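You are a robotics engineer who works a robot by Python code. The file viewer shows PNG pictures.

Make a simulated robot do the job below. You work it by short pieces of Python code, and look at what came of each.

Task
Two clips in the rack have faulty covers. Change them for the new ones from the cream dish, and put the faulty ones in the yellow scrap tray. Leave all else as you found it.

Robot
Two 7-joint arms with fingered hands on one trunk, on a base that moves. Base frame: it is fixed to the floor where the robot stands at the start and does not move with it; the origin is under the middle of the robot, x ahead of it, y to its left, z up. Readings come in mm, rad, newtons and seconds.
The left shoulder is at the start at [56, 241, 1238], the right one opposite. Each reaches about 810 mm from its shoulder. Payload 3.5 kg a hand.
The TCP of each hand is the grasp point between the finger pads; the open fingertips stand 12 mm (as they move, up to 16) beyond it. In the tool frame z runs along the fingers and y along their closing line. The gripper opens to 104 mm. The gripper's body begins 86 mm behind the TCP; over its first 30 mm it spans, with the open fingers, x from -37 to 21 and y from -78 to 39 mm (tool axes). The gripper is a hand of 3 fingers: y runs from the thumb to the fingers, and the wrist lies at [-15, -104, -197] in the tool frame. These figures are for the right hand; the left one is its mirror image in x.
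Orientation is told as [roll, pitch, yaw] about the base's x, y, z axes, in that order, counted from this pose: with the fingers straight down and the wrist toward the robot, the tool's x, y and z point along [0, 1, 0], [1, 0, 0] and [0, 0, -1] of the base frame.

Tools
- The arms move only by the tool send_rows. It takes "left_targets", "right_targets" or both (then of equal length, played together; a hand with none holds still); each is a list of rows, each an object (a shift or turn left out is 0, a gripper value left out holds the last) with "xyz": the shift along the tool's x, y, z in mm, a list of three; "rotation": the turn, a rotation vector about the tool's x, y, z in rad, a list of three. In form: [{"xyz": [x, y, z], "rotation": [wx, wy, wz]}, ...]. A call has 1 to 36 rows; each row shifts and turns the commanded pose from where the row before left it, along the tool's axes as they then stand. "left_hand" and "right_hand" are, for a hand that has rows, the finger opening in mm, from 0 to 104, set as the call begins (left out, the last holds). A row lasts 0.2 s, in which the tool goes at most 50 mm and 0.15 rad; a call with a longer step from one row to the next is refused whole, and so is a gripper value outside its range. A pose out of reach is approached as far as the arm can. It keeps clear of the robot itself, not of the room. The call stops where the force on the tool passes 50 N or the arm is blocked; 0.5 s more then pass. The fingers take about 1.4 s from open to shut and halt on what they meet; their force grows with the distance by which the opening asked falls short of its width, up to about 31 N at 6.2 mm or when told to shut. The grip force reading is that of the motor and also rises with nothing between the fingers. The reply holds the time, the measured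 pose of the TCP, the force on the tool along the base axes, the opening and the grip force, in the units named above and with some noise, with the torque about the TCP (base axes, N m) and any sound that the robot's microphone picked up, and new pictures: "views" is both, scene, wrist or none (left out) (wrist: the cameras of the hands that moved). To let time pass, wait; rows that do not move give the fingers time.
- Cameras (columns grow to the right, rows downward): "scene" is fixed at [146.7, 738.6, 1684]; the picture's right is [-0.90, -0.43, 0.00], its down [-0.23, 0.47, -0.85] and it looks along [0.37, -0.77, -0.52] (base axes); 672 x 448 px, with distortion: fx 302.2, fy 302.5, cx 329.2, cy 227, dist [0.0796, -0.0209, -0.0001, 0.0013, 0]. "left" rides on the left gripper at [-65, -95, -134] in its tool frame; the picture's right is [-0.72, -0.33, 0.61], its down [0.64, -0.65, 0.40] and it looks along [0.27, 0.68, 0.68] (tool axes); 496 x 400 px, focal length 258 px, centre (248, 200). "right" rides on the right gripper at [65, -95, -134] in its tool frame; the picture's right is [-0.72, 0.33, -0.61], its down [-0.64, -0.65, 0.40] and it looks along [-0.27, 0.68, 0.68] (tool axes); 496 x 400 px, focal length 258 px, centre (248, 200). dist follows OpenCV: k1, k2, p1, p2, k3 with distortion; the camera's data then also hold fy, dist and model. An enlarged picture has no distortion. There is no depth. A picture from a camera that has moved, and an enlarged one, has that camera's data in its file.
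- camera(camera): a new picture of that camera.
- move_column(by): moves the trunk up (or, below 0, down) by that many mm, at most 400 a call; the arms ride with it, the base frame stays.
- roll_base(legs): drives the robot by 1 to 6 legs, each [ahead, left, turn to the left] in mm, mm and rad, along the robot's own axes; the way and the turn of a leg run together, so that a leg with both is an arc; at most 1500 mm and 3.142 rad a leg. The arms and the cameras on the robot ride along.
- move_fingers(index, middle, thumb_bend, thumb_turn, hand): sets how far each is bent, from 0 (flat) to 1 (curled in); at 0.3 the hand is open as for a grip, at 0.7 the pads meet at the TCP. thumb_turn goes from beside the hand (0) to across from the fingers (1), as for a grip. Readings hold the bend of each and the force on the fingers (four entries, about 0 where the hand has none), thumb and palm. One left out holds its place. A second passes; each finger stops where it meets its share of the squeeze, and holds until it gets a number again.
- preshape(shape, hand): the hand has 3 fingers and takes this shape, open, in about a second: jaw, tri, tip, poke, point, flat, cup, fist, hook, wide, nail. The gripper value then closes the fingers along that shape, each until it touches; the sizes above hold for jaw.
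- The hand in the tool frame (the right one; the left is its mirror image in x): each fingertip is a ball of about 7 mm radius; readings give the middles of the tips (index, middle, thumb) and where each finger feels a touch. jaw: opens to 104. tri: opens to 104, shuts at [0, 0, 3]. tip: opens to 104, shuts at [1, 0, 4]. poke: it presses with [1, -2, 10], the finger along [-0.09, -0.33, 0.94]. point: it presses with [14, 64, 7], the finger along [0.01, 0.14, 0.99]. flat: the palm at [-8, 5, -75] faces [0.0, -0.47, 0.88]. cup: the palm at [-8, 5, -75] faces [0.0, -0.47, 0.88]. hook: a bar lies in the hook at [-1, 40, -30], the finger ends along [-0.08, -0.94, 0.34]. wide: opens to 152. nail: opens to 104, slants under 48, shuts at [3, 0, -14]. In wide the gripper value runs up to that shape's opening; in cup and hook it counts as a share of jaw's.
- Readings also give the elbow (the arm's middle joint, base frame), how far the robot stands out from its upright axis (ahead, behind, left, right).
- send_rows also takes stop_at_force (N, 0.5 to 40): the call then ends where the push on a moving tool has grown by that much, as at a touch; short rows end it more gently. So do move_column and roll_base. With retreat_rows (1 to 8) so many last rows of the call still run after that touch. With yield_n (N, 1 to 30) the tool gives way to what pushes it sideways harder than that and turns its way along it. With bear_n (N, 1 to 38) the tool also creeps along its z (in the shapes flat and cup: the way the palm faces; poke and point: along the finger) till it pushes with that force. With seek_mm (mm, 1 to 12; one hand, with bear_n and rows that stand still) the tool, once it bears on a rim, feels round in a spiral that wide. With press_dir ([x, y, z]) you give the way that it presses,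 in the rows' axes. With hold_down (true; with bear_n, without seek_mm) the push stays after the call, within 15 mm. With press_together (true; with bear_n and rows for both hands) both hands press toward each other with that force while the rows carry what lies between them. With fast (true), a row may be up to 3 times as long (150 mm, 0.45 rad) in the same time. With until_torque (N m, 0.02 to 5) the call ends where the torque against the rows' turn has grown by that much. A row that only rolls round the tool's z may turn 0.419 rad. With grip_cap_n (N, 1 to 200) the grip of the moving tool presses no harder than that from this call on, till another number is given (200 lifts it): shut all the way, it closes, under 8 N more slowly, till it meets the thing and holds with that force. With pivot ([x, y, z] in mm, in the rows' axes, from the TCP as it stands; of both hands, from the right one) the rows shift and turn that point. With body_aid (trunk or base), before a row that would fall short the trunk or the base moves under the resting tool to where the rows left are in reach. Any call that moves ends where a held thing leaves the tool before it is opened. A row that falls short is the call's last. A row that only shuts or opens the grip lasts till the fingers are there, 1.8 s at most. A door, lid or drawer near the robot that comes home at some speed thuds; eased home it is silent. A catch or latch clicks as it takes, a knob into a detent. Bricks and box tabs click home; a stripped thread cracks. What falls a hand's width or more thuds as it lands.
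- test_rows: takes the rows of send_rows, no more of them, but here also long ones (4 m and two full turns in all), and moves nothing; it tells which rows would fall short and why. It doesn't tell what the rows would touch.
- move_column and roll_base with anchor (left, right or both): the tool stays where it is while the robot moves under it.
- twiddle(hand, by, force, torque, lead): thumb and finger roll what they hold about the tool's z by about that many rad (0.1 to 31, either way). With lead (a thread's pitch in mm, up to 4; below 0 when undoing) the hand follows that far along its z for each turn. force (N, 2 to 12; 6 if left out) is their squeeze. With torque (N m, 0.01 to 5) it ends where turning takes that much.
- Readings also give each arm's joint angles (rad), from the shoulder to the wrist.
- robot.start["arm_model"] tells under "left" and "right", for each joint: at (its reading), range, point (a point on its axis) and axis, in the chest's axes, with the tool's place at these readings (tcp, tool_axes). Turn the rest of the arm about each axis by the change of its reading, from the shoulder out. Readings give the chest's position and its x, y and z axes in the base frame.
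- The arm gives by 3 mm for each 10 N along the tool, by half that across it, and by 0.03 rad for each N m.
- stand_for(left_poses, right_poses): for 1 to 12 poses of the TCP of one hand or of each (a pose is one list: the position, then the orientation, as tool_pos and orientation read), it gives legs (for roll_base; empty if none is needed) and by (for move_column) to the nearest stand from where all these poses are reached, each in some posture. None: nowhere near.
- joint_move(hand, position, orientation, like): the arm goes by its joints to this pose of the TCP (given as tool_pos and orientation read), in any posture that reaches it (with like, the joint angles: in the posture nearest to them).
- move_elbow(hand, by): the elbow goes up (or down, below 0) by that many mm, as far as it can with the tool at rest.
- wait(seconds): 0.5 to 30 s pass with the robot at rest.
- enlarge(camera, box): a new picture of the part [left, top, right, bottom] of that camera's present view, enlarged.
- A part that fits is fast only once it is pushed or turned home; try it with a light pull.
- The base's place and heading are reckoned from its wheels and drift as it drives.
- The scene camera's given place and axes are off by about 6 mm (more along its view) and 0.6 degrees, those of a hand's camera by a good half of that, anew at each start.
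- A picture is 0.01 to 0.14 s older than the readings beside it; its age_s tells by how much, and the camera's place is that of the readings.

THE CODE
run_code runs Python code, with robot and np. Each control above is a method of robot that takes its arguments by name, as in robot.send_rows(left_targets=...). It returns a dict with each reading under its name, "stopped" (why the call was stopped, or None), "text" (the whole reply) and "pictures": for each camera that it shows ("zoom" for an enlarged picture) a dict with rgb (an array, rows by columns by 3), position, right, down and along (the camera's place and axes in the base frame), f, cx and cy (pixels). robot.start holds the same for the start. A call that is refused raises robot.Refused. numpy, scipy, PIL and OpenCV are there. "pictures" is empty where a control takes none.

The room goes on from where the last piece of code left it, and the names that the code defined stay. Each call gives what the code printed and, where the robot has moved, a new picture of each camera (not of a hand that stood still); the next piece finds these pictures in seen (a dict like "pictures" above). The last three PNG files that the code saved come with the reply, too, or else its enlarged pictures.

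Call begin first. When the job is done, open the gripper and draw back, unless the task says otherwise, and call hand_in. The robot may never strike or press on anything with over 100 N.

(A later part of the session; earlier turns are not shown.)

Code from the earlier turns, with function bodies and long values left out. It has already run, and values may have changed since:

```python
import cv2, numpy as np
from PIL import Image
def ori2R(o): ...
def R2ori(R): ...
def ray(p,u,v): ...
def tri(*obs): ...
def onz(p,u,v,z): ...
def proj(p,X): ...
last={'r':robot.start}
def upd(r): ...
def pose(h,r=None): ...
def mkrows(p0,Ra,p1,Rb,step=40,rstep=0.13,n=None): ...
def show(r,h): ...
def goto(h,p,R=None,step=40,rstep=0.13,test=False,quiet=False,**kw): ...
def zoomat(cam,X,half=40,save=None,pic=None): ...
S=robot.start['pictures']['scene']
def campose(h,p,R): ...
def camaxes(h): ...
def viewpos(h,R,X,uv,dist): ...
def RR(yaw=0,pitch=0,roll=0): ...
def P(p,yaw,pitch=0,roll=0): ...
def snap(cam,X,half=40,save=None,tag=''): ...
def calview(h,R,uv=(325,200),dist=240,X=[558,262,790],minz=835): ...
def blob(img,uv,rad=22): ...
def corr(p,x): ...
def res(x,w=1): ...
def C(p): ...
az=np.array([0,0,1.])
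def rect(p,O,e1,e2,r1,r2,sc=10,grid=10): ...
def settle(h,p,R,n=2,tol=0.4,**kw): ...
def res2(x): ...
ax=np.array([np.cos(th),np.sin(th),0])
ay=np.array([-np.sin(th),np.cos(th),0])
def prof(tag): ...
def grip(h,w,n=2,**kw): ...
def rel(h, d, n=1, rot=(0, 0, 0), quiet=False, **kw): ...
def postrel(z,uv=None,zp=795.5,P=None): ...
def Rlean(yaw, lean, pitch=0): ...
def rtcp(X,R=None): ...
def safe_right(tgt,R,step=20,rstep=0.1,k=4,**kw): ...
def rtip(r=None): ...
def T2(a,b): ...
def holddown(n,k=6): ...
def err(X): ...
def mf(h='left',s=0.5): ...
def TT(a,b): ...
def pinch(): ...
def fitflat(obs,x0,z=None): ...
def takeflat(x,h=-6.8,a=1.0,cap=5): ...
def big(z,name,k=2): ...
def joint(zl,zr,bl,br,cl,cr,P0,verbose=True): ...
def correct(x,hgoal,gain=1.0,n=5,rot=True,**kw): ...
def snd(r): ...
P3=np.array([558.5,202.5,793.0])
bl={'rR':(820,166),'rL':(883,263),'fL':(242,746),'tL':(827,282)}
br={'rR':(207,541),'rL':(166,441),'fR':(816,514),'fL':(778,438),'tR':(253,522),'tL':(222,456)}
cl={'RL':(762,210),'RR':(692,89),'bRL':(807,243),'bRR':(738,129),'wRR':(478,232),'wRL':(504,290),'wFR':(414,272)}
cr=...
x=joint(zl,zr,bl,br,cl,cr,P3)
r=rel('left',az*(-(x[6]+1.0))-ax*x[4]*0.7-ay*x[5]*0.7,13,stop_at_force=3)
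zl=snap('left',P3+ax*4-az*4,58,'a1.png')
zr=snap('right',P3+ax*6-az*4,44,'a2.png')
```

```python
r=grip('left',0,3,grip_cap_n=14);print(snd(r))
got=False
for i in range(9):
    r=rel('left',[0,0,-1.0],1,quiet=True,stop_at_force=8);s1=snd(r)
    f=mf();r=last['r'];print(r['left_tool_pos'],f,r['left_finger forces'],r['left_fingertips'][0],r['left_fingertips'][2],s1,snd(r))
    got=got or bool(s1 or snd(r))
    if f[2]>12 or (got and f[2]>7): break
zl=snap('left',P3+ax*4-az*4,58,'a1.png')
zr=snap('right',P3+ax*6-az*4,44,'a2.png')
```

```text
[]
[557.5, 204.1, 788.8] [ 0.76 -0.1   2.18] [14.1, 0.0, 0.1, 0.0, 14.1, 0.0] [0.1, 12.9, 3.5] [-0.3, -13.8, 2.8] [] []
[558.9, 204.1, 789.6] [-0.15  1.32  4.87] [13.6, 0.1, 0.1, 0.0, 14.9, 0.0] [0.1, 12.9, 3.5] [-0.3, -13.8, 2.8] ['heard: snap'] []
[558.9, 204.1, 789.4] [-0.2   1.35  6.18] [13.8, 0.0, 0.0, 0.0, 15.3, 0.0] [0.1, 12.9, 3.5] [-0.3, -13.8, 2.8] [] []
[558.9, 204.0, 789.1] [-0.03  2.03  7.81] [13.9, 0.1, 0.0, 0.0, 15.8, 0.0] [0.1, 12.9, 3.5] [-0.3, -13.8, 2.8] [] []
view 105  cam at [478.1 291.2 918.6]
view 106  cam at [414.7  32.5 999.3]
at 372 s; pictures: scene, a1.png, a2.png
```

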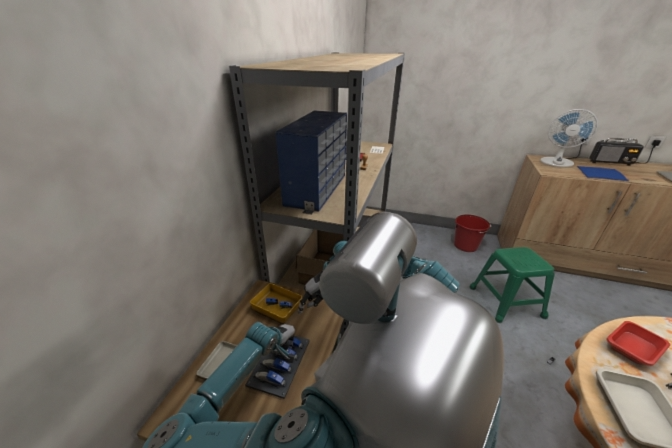

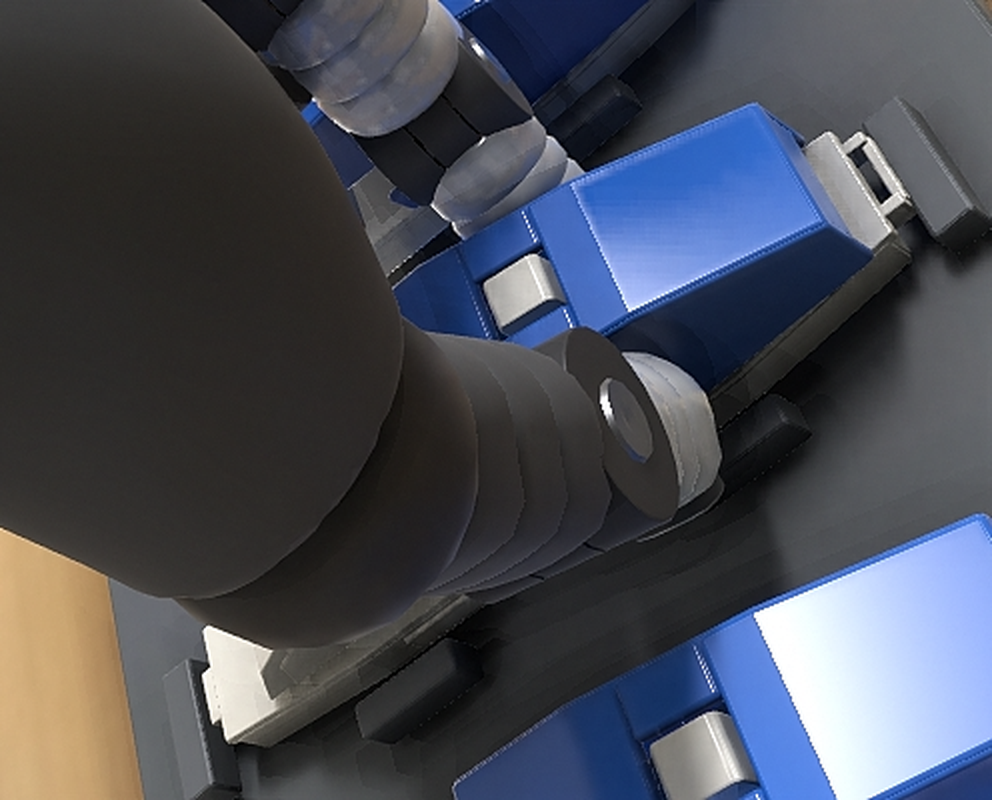

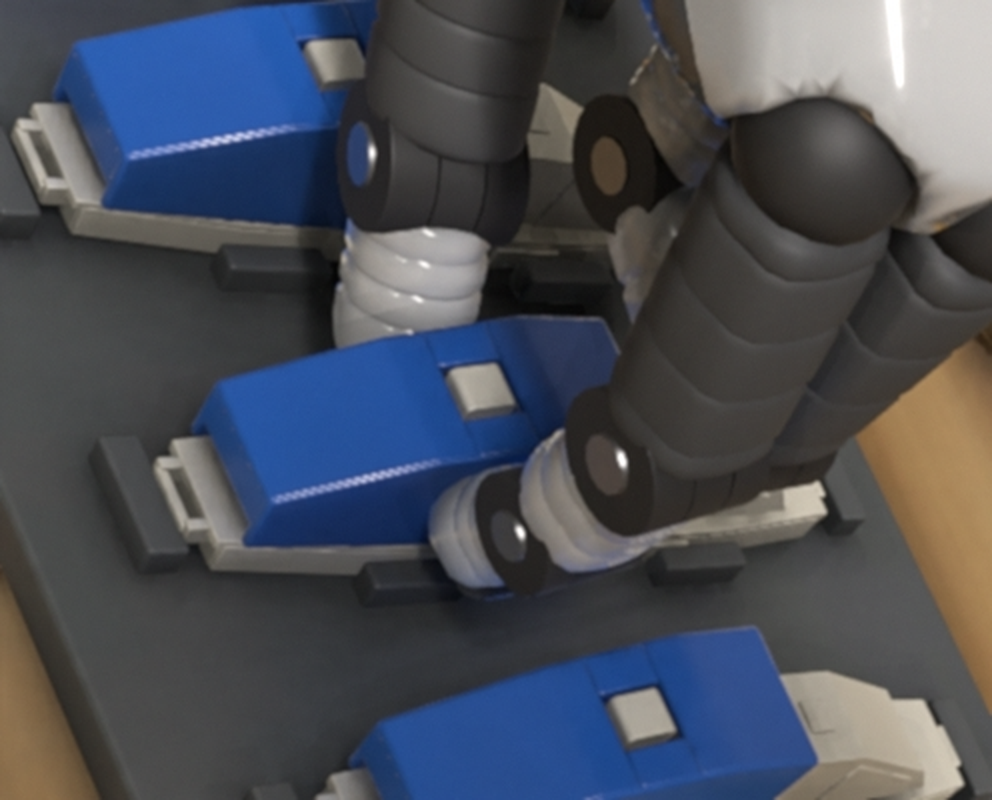

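```python
r=rel('left',[0,0,3.8],4)
r=grip('left',0,3,grip_cap_n=8);print(mf(),last['r']['left_tool_pos'])
r=rel('left',[0,0,3],3);print(mf(),snd(r))
zl=snap('left',P3+ax*4-az*4,58,'a1.png')
zr=snap('right',P3+ax*6-az*4,44,'a2.png')
```

```text
left t 372.6 pos [558.8, 204.1, 789.5] ori [0.007, -0.034, -1.425] F [0.3, 0.1, 2.7] T [-0.02, -0.01, 0.02] w 11.6 g 14.0  
    fingers [14.0, 0.0, 0.1, 0.0, 14.6, 0.0] [[0.1, 12.9, 3.5], [7.5, -2.5, -58.0], [-0.3, -13.8, 2.8]]
[ 0.35 -0.06  1.89] [558.9, 204.1, 789.3]
left t 374.9 pos [558.2, 203.5, 790.7] ori [0.007, -0.04, -1.424] F [-0.1, 0.0, -0.4] T [0.0, 0.0, 0.03] w 13.8 g 7.9  
    fingers [8.1, 0.1, 0.0, 0.0, 8.4, 0.0] [[-1.0, 14.1, 3.7], [7.5, -2.5, -58.0], [-0.2, -15.5, 2.9]]
[-0.32  0.41 -0.36] []
view 107  cam at [478.2 293.1 920.2]
view 108  cam at [415.1  32.2 999.2]
at 375 s; pictures: scene, a1.png, a2.png
```

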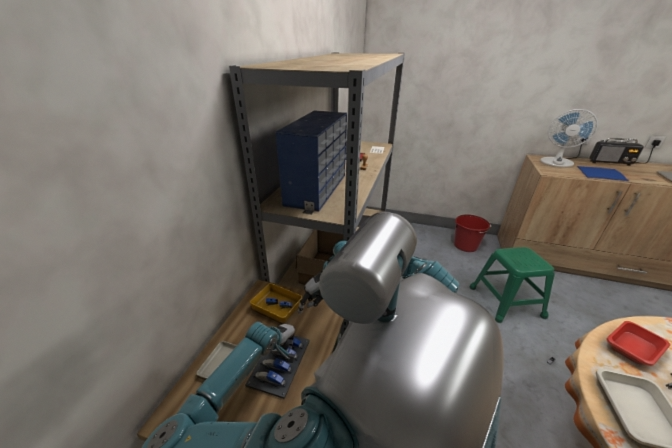

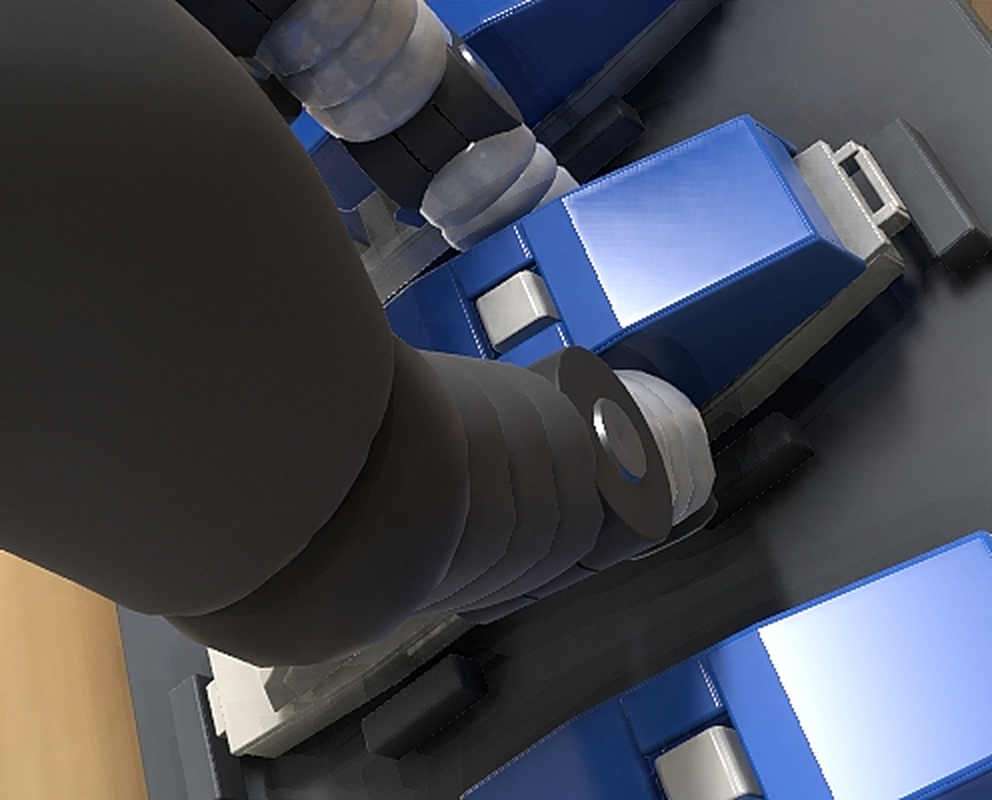

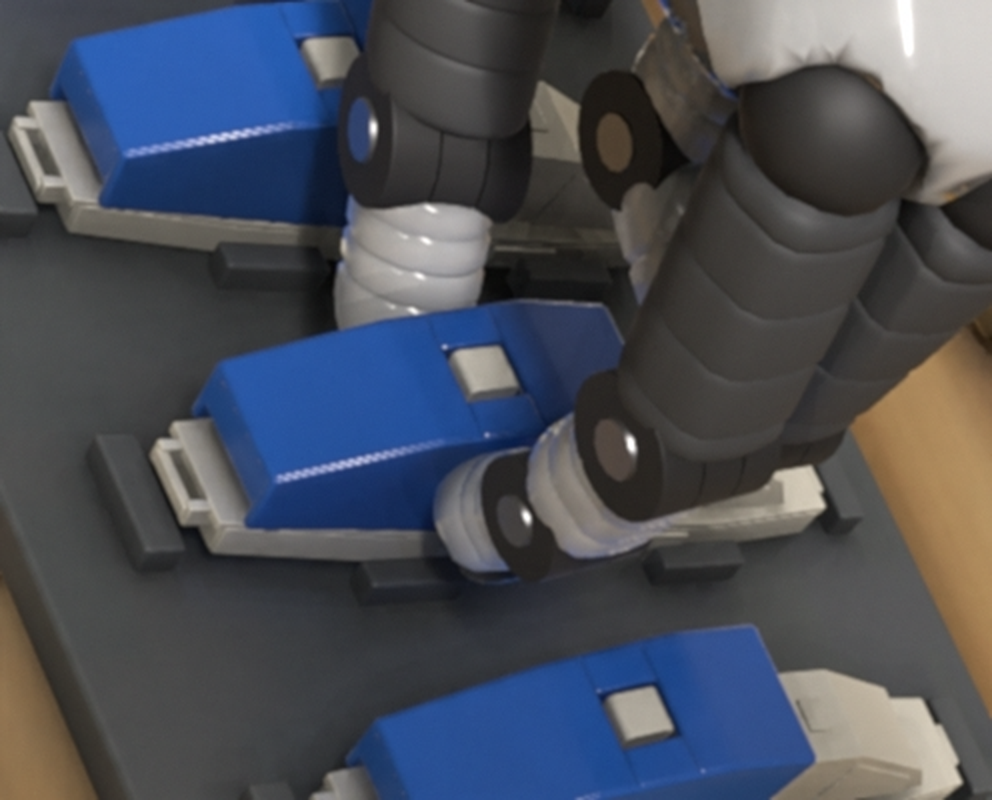

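```python
r=rel('left',[0,0,-4.5],8,stop_at_force=2)
print(mf())
r=grip('left',23,4);show(r,'left');print(r['left_finger forces'],snd(r))
r=rel('left',[0,0,25],5,stop_at_force=3)
r=rel('left',[0,0,30],2)
R=RR(-1.44,-0.3);p=viewpos('left',R,[560,240,785],(335,195),280)
r=goto('left',p,R,step=20)
zl=snap('left',[560,240,785],62,'a1.png')
zr=snap('right',[565,225,785],75,'a2.png')
```

```text
left t 377.4 pos [558.2, 204.9, 788.8] ori [0.007, -0.04, -1.424] F [-0.4, 0.8, 1.4] T [0.0, -0.01, 0.02] w 13.8 g 7.5 STOP stopped in row 7 (left hand): the force on the tool changed by as much as was asked; the commanded pose now lies on the row's line, as far along as the tool got
    fingers [8.3, 0.0, 0.0, 0.1, 8.4, 0.0] [[-0.4, 13.0, 4.1], [7.5, -2.5, -58.0], [-0.2, -15.5, 2.9]]
[-0.14 -0.02  0.99]
left t 380.0 pos [558.2, 204.9, 788.5] ori [0.007, -0.04, -1.424] F [0.4, 0.4, 0.6] T [-0.01, -0.01, -0.03] w 22.5 g 0.0  
[0.0, 0.1, 0.0, 0.1, 0.1, 0.0] []
left t 381.4 pos [557.4, 203.4, 814.6] ori [0.007, -0.04, -1.424] F [0.1, -0.7, -0.1] T [-0.01, 0.01, 0.05] w 22.5 g 0.1  
    fingers [0.1, 0.0, 0.0, 0.0, 0.0, 0.0] [[-0.4, 19.1, 4.3], [8.8, -3.1, -46.4], [0.4, -19.3, 3.5]]
left t 382.2 pos [559.4, 203.2, 843.3] ori [0.007, -0.04, -1.424] F [0.3, 0.6, -0.3] T [0.01, 0.01, -0.03] w 22.5 g 0.0  
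    fingers [0.1, 0.0, 0.0, 0.1, 0.0, 0.0] [[-0.4, 19.1, 4.3], [8.8, -3.1, -46.4], [0.4, -19.3, 3.5]]
view dir [ 0.11 -0.77 -0.63] in tool [-61.51  60.42  98.88]
left t 384.3 pos [608.6, 333.8, 862.4] ori [-0.001, -0.298, -1.439] F [0.6, -0.2, -0.4] T [-0.01, 0.02, 0.01] w 22.5 g 0.0  
view 109  cam at [526.9 453.9 963. ]
view 110  cam at [415.1  32.  999. ]
at 384 s; pictures: scene, left, a1.png, a2.png
```

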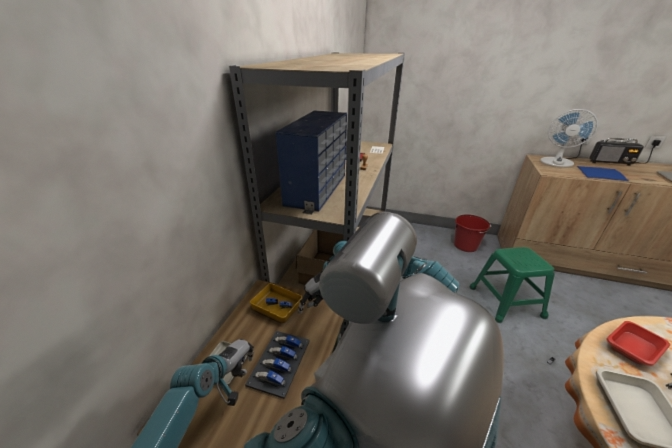

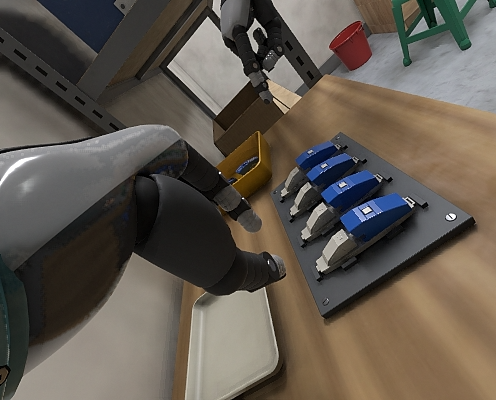

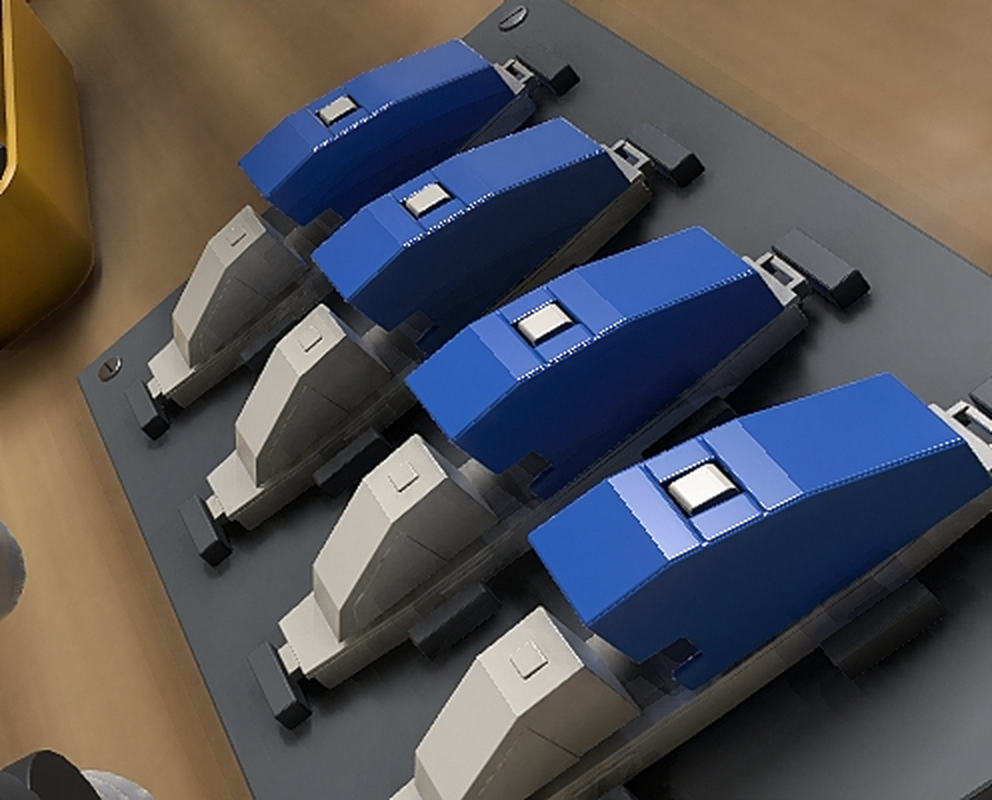

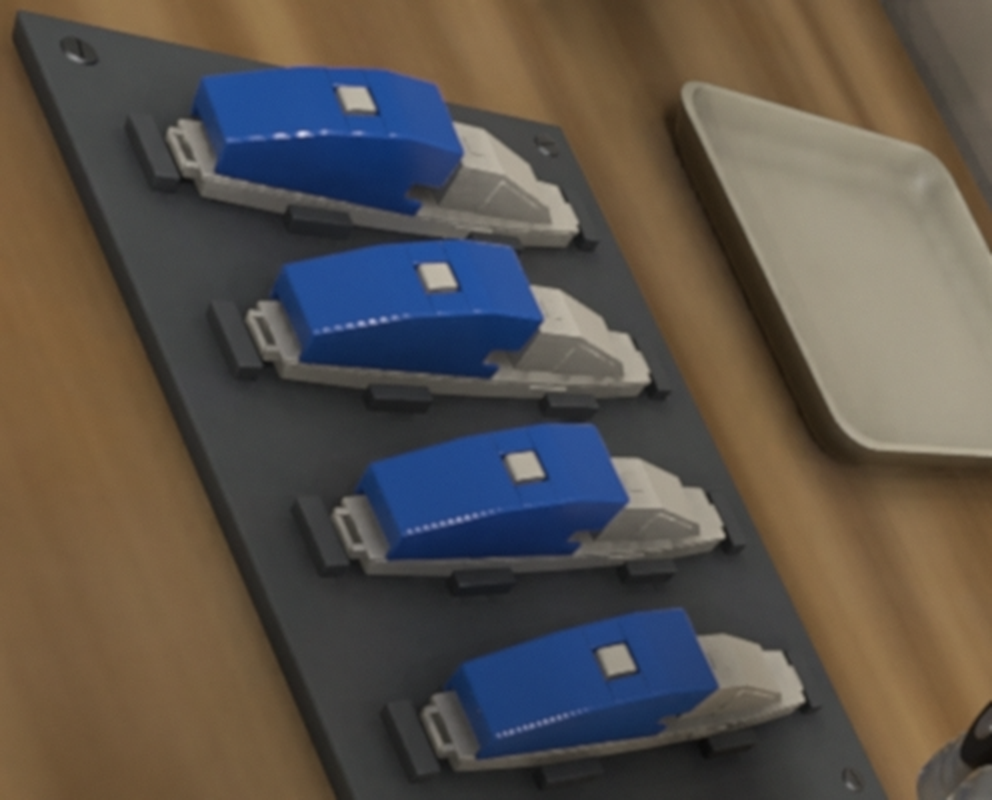

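```python
r=goto('left',[600,450,930],RR(-0.9,0),step=25)
r=upd(robot.preshape(shape='jaw',hand='left'));r=grip('left',104,4,grip_cap_n=200)
r=safe_right([470,10,915],RR(0.4,0),step=25,k=5)
r=upd(robot.preshape(shape='jaw',hand='right'));r=grip('right',104,4)
r=goto('left',[590,500,940],RR(-0.9,0),step=25)
show(r,'right')
zf=robot.enlarge(camera='scene',box=[180,275,342,403])['pictures']['zoom']
Image.fromarray(zf['rgb']).save('a1.png')
now=robot.camera(camera='scene')['pictures']['scene']['rgb']
a=S['rgb'][275:403,180:342];b=now[275:403,180:342]
Image.fromarray(np.hstack([a,b])).resize((162*2*4,128*4),Image.LANCZOS).save('a2.png')
```

```text
left t 386.1 pos [600.8, 451.2, 930.8] ori [-0.002, -0.002, -0.897] F [0.3, 0.8, 0.2] T [0.0, 0.01, -0.03] w 22.5 g 0.1  
4 every row is in reach
[470.0, 9.9, 914.4] elbow [161.3, -205.3, 1033.4] [0.2, 0.4, 0.1] None
left t 392.0 pos [588.9, 499.6, 940.2] ori [-0.001, -0.003, -0.9] F [-0.3, 0.5, 0.0] T [-0.02, 0.04, 0.02] w 100.7 g 0.1  
right t 392.0 pos [469.9, 9.7, 914.2] ori [-0.004, -0.002, 0.399] F [-0.5, -0.1, 0.5] T [-0.03, 0.0, 0.02] w 95.3 g 0.0
at 392 s; pictures: scene, right, left, a1.png, a2.png
```

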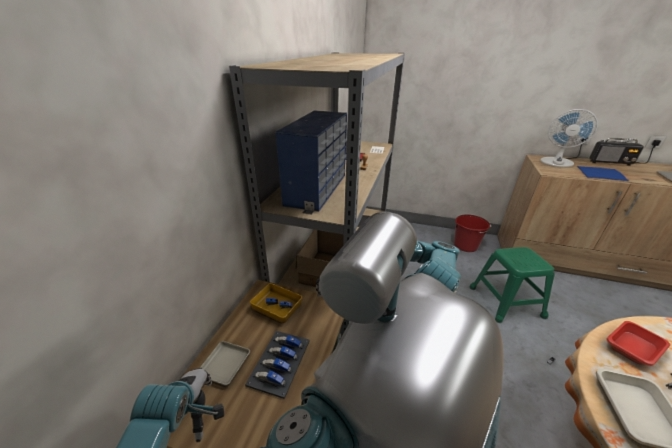

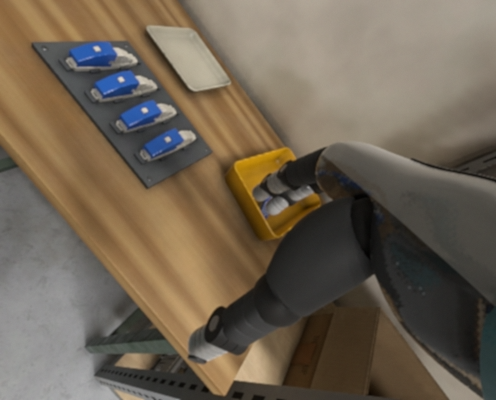

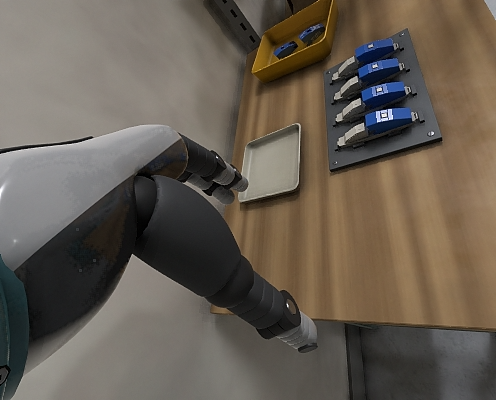

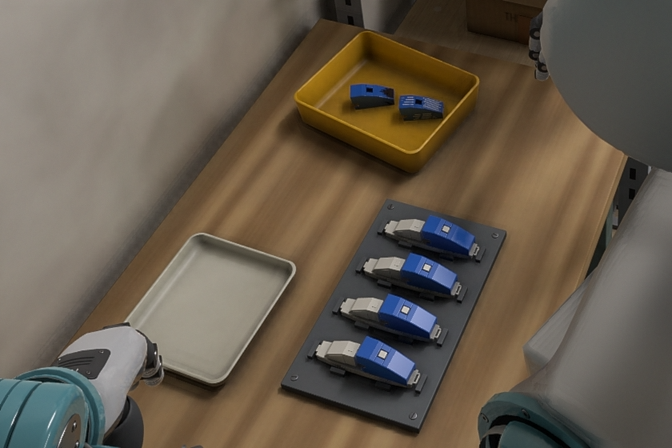

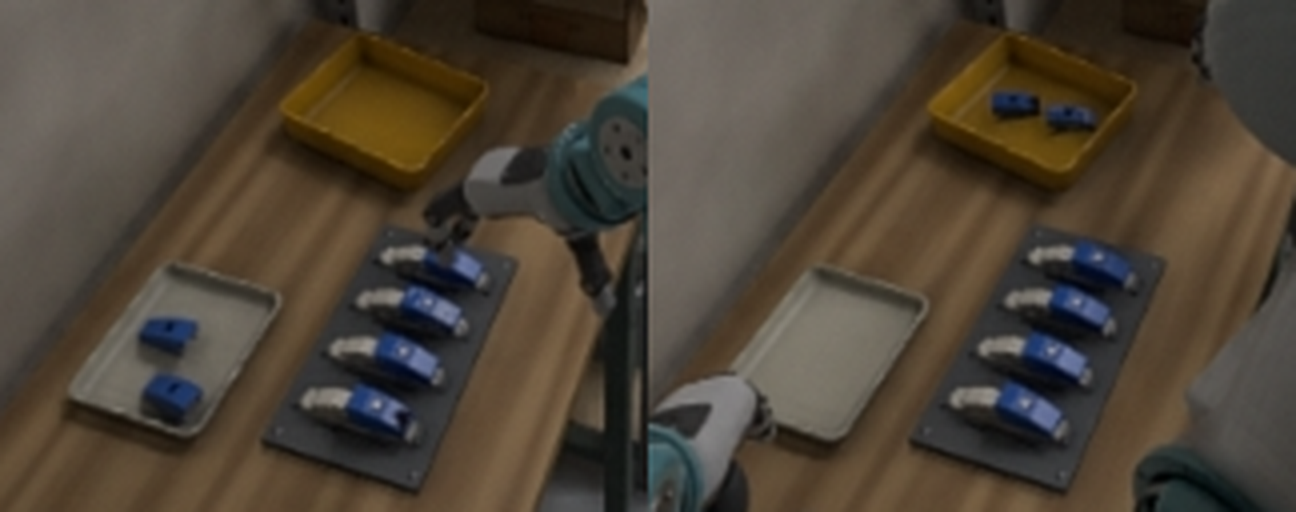

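Request:
hand_in()

```text
Handed in.
```

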